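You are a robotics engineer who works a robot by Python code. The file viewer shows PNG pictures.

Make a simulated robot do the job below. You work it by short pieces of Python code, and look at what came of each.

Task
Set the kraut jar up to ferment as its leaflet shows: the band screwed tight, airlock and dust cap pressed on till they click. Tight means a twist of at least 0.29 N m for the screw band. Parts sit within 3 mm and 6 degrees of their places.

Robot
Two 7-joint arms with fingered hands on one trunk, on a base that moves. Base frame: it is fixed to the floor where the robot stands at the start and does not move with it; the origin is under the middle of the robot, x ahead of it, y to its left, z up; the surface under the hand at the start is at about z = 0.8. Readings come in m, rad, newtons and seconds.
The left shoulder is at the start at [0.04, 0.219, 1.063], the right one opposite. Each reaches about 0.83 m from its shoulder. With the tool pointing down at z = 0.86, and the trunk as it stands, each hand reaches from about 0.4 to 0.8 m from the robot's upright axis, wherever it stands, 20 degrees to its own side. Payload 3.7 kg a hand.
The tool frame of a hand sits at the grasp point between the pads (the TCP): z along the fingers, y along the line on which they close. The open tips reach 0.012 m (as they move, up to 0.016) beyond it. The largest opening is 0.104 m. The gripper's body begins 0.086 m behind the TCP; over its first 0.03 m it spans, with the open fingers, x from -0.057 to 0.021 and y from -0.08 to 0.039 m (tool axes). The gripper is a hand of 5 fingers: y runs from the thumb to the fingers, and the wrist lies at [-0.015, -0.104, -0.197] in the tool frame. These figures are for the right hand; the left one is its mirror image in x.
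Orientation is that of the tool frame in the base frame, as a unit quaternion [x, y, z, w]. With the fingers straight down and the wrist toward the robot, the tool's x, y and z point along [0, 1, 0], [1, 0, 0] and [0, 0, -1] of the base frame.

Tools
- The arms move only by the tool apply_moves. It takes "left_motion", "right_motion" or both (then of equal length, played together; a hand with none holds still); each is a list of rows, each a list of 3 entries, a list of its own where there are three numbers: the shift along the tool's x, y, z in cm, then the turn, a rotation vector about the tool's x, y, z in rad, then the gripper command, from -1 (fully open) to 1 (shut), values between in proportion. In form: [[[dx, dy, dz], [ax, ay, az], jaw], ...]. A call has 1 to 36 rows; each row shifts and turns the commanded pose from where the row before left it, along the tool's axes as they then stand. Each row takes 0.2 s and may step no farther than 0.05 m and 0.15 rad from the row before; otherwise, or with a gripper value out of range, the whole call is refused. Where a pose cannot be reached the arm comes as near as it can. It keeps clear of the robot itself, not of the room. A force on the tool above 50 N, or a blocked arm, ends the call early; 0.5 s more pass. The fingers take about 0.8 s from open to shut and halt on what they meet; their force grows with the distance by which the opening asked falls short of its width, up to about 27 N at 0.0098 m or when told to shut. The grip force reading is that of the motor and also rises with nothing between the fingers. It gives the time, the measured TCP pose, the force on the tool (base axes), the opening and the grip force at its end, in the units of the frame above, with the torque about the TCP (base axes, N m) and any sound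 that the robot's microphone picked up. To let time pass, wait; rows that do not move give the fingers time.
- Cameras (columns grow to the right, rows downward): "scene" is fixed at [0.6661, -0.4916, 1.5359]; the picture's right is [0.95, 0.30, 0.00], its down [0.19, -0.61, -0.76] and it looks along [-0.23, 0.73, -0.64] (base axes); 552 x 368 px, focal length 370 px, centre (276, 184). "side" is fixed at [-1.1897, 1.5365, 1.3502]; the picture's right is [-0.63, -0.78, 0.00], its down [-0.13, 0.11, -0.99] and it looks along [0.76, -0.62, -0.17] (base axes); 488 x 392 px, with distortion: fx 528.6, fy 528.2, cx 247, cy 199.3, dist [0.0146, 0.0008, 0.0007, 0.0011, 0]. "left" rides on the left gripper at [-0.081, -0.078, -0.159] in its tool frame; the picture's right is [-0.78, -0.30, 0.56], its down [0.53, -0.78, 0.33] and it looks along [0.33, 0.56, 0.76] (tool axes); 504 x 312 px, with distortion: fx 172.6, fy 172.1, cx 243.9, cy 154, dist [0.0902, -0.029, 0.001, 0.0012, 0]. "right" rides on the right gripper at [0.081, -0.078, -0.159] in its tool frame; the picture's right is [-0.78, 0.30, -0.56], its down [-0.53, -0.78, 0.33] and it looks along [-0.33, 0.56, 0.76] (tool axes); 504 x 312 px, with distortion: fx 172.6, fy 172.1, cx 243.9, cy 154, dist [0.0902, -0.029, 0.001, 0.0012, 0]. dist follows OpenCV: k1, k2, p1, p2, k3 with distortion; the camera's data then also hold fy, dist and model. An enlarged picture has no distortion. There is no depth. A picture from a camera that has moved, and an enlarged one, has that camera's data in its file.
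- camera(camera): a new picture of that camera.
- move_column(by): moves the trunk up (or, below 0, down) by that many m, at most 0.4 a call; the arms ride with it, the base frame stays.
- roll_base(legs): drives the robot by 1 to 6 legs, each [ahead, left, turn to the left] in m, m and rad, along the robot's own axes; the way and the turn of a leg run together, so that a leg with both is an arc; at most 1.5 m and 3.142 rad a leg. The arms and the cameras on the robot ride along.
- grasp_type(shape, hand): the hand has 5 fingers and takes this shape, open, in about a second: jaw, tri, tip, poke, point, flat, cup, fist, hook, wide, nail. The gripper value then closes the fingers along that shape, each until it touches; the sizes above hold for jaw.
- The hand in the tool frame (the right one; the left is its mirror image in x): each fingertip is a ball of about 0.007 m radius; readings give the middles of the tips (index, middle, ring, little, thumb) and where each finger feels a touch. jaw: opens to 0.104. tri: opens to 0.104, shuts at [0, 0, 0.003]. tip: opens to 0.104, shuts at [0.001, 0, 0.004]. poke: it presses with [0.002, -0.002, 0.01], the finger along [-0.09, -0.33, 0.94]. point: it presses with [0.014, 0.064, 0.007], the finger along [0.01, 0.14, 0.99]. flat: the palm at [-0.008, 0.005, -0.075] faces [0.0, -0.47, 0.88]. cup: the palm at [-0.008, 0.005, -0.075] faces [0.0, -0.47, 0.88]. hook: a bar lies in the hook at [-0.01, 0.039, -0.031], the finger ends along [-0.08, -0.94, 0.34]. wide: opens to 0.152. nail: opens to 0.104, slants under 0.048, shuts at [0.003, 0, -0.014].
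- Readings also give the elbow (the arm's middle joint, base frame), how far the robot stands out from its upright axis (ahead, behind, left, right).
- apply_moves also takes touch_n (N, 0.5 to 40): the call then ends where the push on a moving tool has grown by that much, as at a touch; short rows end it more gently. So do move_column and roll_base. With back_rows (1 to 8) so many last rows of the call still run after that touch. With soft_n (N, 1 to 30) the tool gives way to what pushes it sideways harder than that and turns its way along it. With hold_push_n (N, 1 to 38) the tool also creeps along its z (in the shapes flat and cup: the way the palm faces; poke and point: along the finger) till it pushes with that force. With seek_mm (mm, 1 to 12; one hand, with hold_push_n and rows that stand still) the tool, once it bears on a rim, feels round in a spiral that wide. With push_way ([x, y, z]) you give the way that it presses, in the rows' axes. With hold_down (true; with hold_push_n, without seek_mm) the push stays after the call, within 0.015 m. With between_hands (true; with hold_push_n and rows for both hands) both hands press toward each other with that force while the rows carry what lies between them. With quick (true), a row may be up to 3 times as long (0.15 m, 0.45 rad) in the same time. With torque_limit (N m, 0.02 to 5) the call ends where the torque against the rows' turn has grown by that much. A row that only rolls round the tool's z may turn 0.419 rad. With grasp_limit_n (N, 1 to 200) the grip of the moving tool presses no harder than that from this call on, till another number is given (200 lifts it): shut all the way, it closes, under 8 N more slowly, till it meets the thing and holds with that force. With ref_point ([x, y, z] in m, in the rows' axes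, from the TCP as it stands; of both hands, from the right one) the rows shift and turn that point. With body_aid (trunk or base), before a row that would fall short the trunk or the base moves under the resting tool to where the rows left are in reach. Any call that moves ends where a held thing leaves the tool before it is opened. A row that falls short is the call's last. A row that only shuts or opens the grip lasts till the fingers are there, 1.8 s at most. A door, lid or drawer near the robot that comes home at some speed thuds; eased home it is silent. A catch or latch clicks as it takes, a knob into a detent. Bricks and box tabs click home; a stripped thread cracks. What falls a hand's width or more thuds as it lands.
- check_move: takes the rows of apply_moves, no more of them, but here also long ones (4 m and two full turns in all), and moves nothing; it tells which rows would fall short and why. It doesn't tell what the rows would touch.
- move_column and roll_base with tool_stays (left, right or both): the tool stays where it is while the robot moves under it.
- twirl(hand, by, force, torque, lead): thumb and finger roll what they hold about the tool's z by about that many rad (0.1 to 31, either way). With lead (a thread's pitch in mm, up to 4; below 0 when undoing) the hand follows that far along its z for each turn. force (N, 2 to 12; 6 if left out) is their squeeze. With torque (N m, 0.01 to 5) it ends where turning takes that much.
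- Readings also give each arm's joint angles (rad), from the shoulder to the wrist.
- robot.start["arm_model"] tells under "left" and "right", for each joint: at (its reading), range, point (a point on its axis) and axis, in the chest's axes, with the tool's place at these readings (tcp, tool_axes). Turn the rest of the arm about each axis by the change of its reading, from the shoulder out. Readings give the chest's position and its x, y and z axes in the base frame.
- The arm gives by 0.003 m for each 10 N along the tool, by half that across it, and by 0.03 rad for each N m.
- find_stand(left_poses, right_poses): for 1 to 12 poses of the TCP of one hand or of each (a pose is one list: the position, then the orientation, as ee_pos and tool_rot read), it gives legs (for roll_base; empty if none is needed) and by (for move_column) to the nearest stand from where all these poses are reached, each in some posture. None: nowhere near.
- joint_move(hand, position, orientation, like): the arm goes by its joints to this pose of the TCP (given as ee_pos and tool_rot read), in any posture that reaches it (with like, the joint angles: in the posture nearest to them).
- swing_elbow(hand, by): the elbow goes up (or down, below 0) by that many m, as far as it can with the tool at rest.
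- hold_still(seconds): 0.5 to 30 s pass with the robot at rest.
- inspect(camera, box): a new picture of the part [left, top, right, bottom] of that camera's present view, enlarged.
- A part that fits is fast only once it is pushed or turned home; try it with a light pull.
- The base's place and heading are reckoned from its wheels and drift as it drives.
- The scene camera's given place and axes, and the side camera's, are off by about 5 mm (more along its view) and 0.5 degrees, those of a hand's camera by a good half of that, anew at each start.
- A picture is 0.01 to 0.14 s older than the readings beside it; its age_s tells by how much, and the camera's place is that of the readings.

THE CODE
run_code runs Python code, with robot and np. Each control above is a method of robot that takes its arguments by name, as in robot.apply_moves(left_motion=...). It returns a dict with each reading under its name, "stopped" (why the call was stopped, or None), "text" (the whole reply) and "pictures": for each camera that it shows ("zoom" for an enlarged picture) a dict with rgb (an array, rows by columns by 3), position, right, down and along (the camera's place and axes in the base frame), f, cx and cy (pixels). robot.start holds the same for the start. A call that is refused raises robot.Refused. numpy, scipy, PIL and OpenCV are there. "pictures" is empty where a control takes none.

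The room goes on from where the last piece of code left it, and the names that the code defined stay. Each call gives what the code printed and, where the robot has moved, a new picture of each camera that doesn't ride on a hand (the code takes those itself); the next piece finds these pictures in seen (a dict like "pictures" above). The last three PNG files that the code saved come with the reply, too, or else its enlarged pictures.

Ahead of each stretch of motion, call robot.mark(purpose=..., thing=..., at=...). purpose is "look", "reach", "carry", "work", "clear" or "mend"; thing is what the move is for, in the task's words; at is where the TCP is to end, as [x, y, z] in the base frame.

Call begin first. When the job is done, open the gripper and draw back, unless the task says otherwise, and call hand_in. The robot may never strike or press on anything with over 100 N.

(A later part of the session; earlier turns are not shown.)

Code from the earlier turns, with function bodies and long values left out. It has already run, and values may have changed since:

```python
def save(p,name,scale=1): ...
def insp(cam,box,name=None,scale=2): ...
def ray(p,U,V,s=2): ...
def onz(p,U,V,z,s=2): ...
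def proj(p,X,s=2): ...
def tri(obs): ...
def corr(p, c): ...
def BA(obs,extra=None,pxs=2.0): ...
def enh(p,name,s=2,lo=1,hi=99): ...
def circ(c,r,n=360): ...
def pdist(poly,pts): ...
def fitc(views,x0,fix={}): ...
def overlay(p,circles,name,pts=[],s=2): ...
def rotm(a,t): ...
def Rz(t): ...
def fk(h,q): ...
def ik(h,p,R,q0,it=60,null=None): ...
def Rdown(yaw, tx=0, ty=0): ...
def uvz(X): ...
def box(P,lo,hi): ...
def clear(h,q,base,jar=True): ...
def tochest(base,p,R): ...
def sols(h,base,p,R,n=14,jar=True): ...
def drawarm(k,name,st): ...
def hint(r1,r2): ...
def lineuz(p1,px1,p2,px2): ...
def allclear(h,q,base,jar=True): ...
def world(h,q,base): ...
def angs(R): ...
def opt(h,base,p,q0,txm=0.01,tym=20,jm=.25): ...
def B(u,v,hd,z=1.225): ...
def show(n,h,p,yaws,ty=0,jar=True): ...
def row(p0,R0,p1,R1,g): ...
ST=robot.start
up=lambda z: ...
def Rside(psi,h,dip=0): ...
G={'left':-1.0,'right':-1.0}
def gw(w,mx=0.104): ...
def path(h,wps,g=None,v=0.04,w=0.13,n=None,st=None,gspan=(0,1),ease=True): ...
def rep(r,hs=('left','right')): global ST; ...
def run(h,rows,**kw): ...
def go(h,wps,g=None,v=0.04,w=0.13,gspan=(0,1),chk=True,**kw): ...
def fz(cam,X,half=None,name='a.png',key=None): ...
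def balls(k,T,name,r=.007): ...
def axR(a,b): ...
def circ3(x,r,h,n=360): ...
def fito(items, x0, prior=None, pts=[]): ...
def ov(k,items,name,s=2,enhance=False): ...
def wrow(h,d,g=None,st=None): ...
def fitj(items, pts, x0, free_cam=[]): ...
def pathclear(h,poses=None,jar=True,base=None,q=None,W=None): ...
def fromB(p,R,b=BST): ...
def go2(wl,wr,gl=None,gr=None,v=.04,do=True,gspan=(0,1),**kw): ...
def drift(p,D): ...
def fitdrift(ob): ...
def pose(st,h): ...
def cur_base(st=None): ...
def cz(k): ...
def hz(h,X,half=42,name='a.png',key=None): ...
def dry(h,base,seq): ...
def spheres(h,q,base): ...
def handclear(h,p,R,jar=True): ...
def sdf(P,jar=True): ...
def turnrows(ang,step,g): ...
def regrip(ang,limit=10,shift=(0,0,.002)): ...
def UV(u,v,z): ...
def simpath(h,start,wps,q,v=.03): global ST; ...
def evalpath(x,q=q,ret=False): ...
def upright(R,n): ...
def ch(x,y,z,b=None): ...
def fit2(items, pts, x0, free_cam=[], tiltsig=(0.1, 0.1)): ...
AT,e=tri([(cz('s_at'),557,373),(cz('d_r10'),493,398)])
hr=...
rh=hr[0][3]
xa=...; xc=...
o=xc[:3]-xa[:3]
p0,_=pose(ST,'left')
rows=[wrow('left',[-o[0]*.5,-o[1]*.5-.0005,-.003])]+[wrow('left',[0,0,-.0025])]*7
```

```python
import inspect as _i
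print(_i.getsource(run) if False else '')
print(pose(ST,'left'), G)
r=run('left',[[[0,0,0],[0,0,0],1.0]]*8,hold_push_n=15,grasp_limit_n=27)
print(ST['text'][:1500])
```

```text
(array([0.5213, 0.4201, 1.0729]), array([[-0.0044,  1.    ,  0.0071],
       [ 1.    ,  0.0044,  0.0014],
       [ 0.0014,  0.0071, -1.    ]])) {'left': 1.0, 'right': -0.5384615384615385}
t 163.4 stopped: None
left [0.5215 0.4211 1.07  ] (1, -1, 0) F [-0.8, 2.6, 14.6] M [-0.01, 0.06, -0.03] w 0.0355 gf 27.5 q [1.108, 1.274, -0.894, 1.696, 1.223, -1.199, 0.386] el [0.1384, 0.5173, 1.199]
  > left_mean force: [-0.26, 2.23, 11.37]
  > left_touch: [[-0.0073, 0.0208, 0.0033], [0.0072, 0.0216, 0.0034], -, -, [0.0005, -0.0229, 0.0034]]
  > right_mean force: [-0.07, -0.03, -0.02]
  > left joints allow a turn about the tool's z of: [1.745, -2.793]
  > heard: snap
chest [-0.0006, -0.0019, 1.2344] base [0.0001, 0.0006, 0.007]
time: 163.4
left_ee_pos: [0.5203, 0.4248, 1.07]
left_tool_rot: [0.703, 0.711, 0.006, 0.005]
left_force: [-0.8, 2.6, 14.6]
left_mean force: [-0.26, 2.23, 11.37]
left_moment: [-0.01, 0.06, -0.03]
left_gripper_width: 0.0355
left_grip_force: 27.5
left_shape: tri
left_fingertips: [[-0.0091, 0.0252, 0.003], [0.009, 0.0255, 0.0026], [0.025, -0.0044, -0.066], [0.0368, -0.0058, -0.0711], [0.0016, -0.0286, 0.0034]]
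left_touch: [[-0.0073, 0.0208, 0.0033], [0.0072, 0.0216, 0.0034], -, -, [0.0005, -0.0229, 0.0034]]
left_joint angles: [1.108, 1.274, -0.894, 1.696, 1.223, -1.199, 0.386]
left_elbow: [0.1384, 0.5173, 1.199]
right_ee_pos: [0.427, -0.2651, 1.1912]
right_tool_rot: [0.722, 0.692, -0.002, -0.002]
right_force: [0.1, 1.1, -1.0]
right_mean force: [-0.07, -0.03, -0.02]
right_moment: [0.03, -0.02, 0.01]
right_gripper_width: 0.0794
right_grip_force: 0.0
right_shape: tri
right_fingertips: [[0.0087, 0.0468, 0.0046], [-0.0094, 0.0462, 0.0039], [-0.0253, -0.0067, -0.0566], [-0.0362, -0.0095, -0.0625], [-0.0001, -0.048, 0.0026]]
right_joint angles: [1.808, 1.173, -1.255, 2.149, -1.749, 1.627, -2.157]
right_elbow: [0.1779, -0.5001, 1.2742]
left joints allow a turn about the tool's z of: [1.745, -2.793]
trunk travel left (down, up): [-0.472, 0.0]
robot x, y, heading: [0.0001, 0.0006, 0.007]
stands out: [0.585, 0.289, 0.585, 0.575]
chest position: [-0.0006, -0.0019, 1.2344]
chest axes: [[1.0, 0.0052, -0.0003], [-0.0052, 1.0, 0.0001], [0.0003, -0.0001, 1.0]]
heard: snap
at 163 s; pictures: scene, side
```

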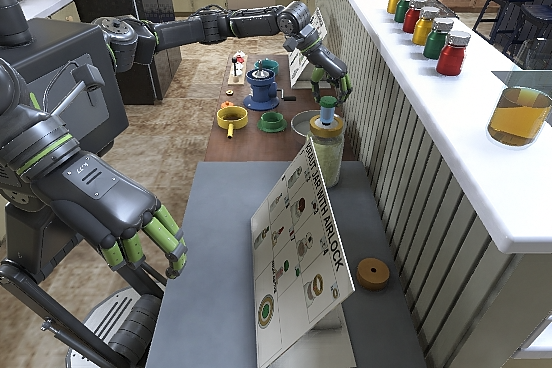

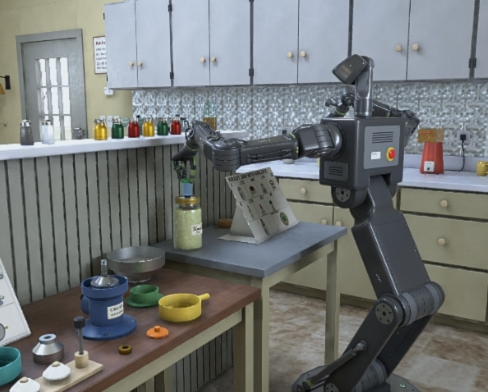

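```python
p0=pose(ST,'left')[0].copy()
rows=[wrow('left',[0,-0.0003,0.002]) for _ in range(4)]+[[[0,0,0],[0,0,0],1.0]]*2
r=run('left',rows)
print(pose(ST,'left')[0]-p0)
```

```text
t 164.7 stopped: None
left [0.5214 0.4205 1.0709] (0, 0, 0) F [0.2, 3.9, 4.8] M [0.02, 0.05, -0.05] w 0.0343 gf 26.9 q [1.114, 1.271, -0.89, 1.696, 1.227, -1.215, 0.382] el [0.1369, 0.5185, 1.1964]
  > left_mean force: [-0.66, 3.13, 5.2]
  > left_touch: [[-0.0085, 0.0217, 0.0042], [0.0065, 0.0206, 0.0029], -, -, [0.0002, -0.0227, 0.0024]]
  > right_mean force: [0.02, 0.06, 0.22]
  > left joints allow a turn about the tool's z of: [1.745, -2.793]
chest [0.001, 0.0005, 1.2347] base [0.0001, 0.0006, 0.007]
[-0.0001 -0.0006  0.0009]
at 165 s; pictures: scene, side
```

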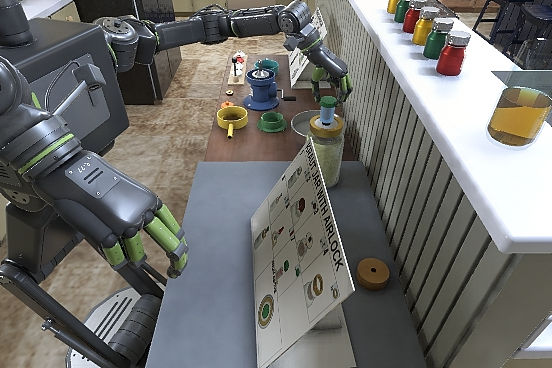

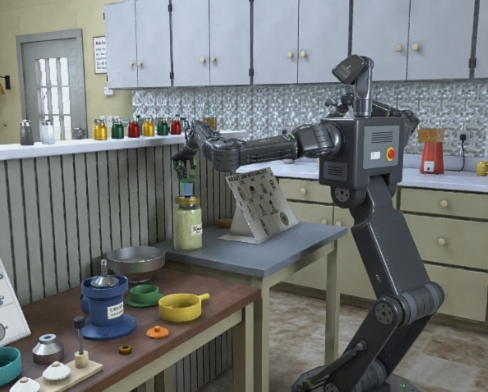

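```python
rows=[wrow('left',[0,0.0006,0.002]) for _ in range(3)]+[[[0,0,0],[0,0,0],1.0]]*2
r=run('left',rows)
print(pose(ST,'left')[0]-p0)
```

```text
t 165.8 stopped: None
left [0.5212 0.4216 1.0729] (0, 0, 0) F [1.4, 1.5, -5.0] M [0.03, -0.01, -0.09] w 0.0339 gf 26.3 q [1.115, 1.276, -0.887, 1.698, 1.237, -1.218, 0.375] el [0.1384, 0.5204, 1.1981]
  > left_mean force: [1.66, 1.12, -4.0]
  > left_touch: [[-0.0083, 0.0221, 0.0041], [0.0072, 0.0221, 0.0047], -, -, [-0.0025, -0.0227, 0.0028]]
  > right_mean force: [0.07, -0.28, 0.07]
  > left joints allow a turn about the tool's z of: [1.745, -2.793]
chest [0.0039, 0.0011, 1.2334] base [0.0001, 0.0006, 0.007]
[-0.0003  0.0005  0.0029]
at 166 s; pictures: scene, side
```

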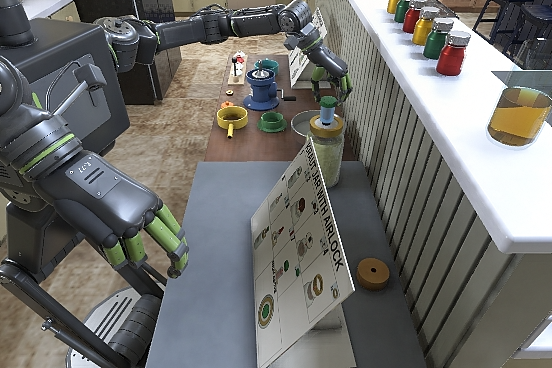

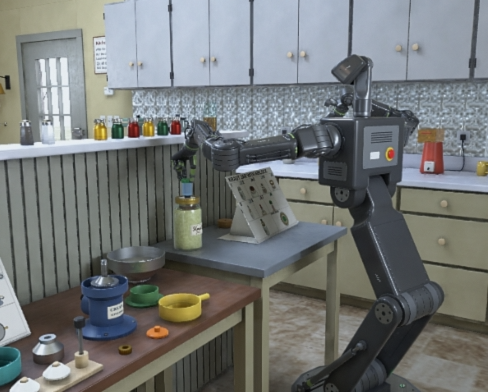

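```python
robot.mark(purpose='clear',thing='dust cap',at=[0.40,0.42,1.14])
r1=wrow('left',[0.0003,0.0003,-0.002])
rows=[r1,[[0,0,0],[0,0,0],gw(.068)]]
r=run('left',rows)
p,R=pose(ST,'left')
print(p,G)
if ST['left_gripper_width']>0.058:
    go('left',[(p+np.array([0,0,0.045]),R),(np.array([0.47,0.42,1.135]),R),(np.array([0.40,0.42,1.14]),R)],g=gw(.08))
```

```text
t 167.5 stopped: None
left [0.5206 0.4204 1.072 ] (0, 0, 0) F [-0.3, 0.5, -0.2] M [0.03, 0.0, -0.02] w 0.0685 gf 0.1 q [1.115, 1.274, -0.887, 1.696, 1.234, -1.218, 0.379] el [0.1419, 0.5202, 1.1973]
  > left joints allow a turn about the tool's z of: [1.745, -2.793]
chest [0.0009, 0.001, 1.2334] base [0.0001, 0.0006, 0.007]
[0.5206 0.4204 1.072 ] {'left': -0.30769230769230793, 'right': -0.5384615384615385}
t 169.2 stopped: None
left [0.4004 0.4199 1.1404] (0, 0, 0) F [-0.4, 0.6, 0.4] M [0.02, -0.01, -0.01] w 0.0805 gf 0.1 q [1.176, 1.648, -0.803, 2.047, 1.499, -1.295, 0.438] el [0.0321, 0.5396, 1.2459]
  > left joints allow a turn about the tool's z of: [1.745, -1.047]
chest [0.001, 0.0012, 1.2249] base [0.0001, 0.0006, 0.007]
at 169 s; pictures: scene, side
```

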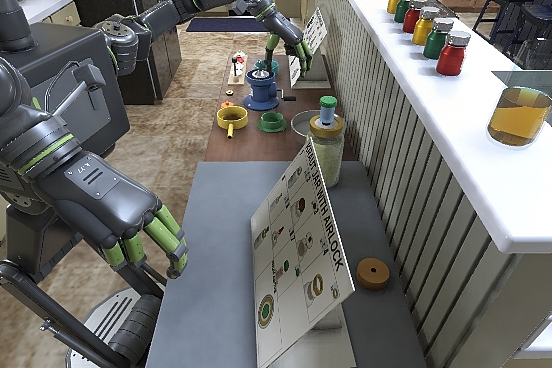

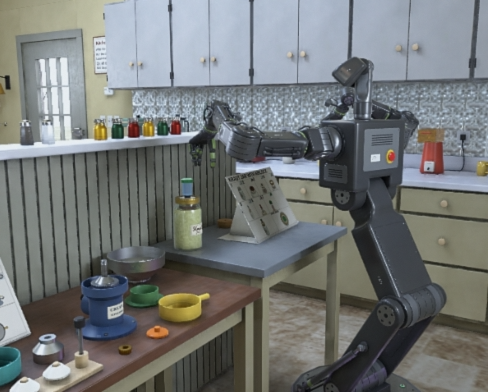

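```python
from PIL import Image
a=robot.inspect(camera='scene',box=[282,85,374,147])['pictures']['zoom']['rgb']
b=robot.inspect(camera='side',box=[140,165,240,255])['pictures']['zoom']['rgb']
c=robot.camera(camera='left')['pictures']['left']['rgb']
Image.fromarray(np.asarray(a).astype('uint8')).save('fa.png')
Image.fromarray(np.asarray(b).astype('uint8')).save('fb.png')
Image.fromarray(np.asarray(c).astype('uint8')).resize((1008,624)).save('fc.png')
```

```text
at 169 s; pictures: fa.png, fb.png, fc.png
```

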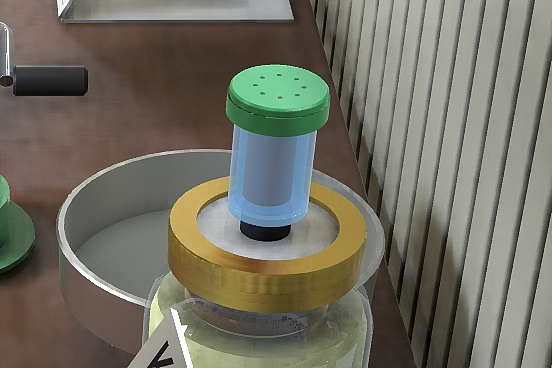

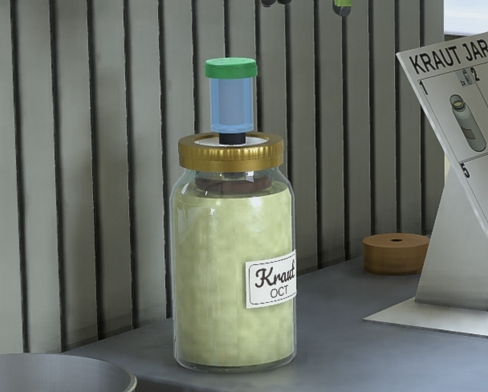

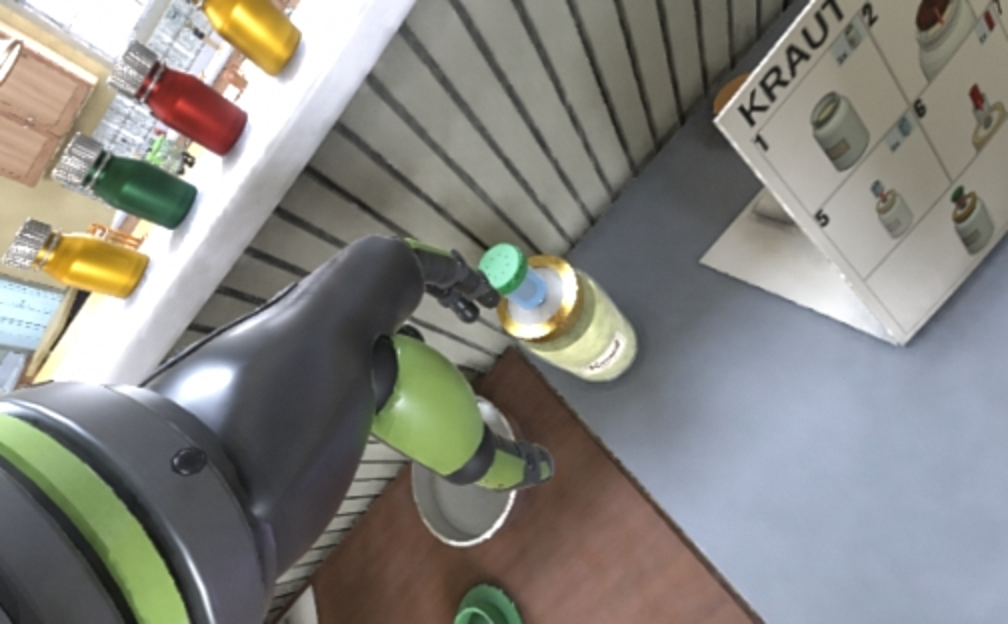

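```python
a=robot.inspect(camera='scene',box=[225,130,375,368])['pictures']['zoom']['rgb']
b=robot.inspect(camera='left',box=[350,0,504,175])['pictures']['zoom']['rgb']
c=robot.camera(camera='right')['pictures']['right']['rgb']
Image.fromarray(np.asarray(a).astype('uint8')).resize((np.asarray(a).shape[1]*2,np.asarray(a).shape[0]*2),Image.LANCZOS).save('fa.png')
Image.fromarray(np.asarray(b).astype('uint8')).resize((np.asarray(b).shape[1]*2,np.asarray(b).shape[0]*2),Image.LANCZOS).save('fb.png')
Image.fromarray(np.asarray(c).astype('uint8')).resize((1008,624)).save('fc.png')
```

```text
at 169 s; pictures: fa.png, fb.png, fc.png
```

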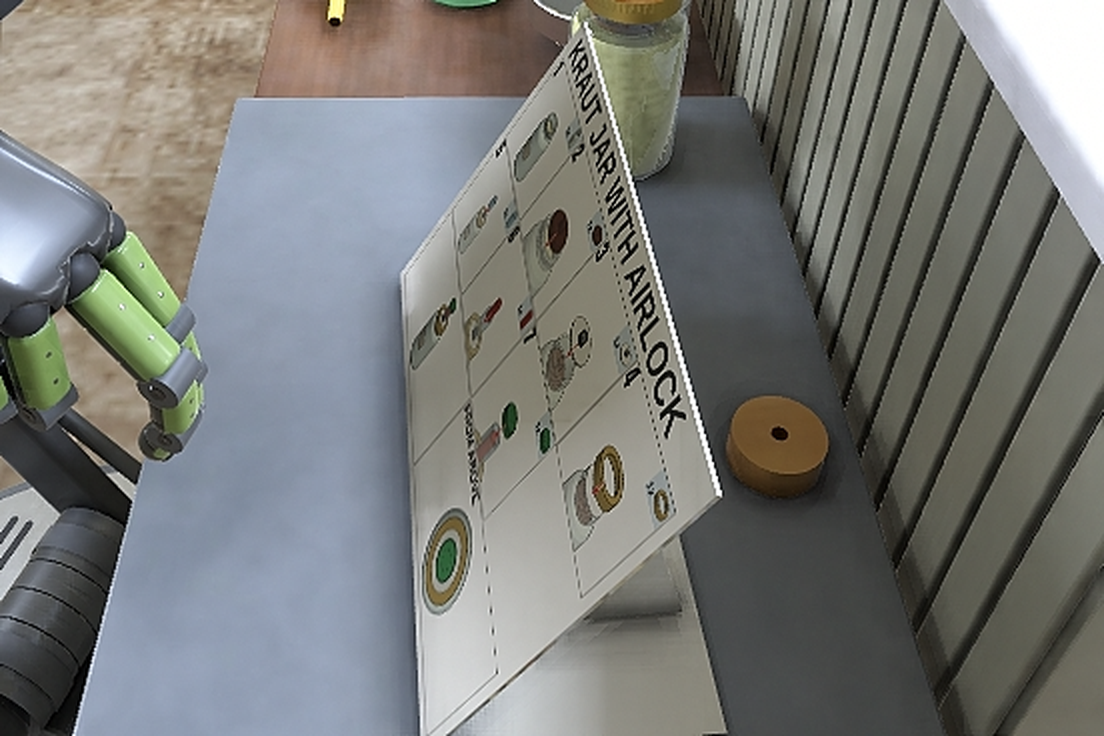

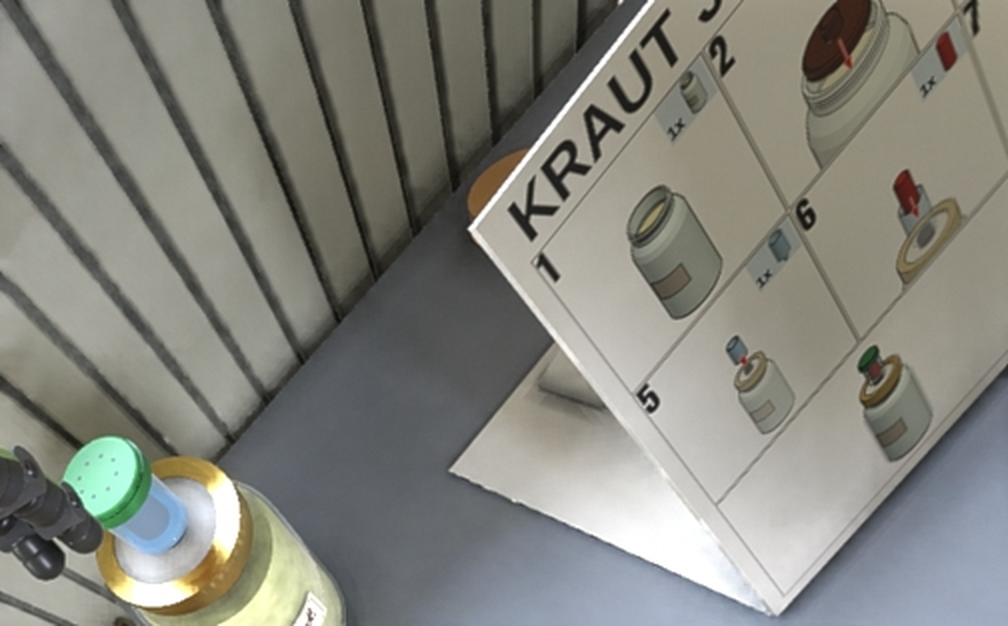

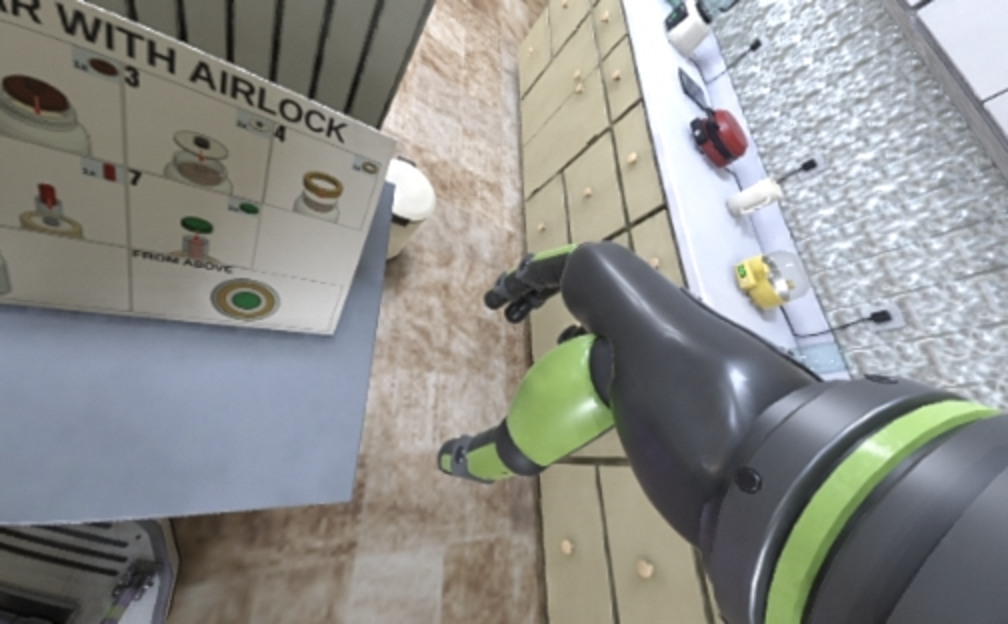

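Request:
hand_in()

```text
Handed in.
```

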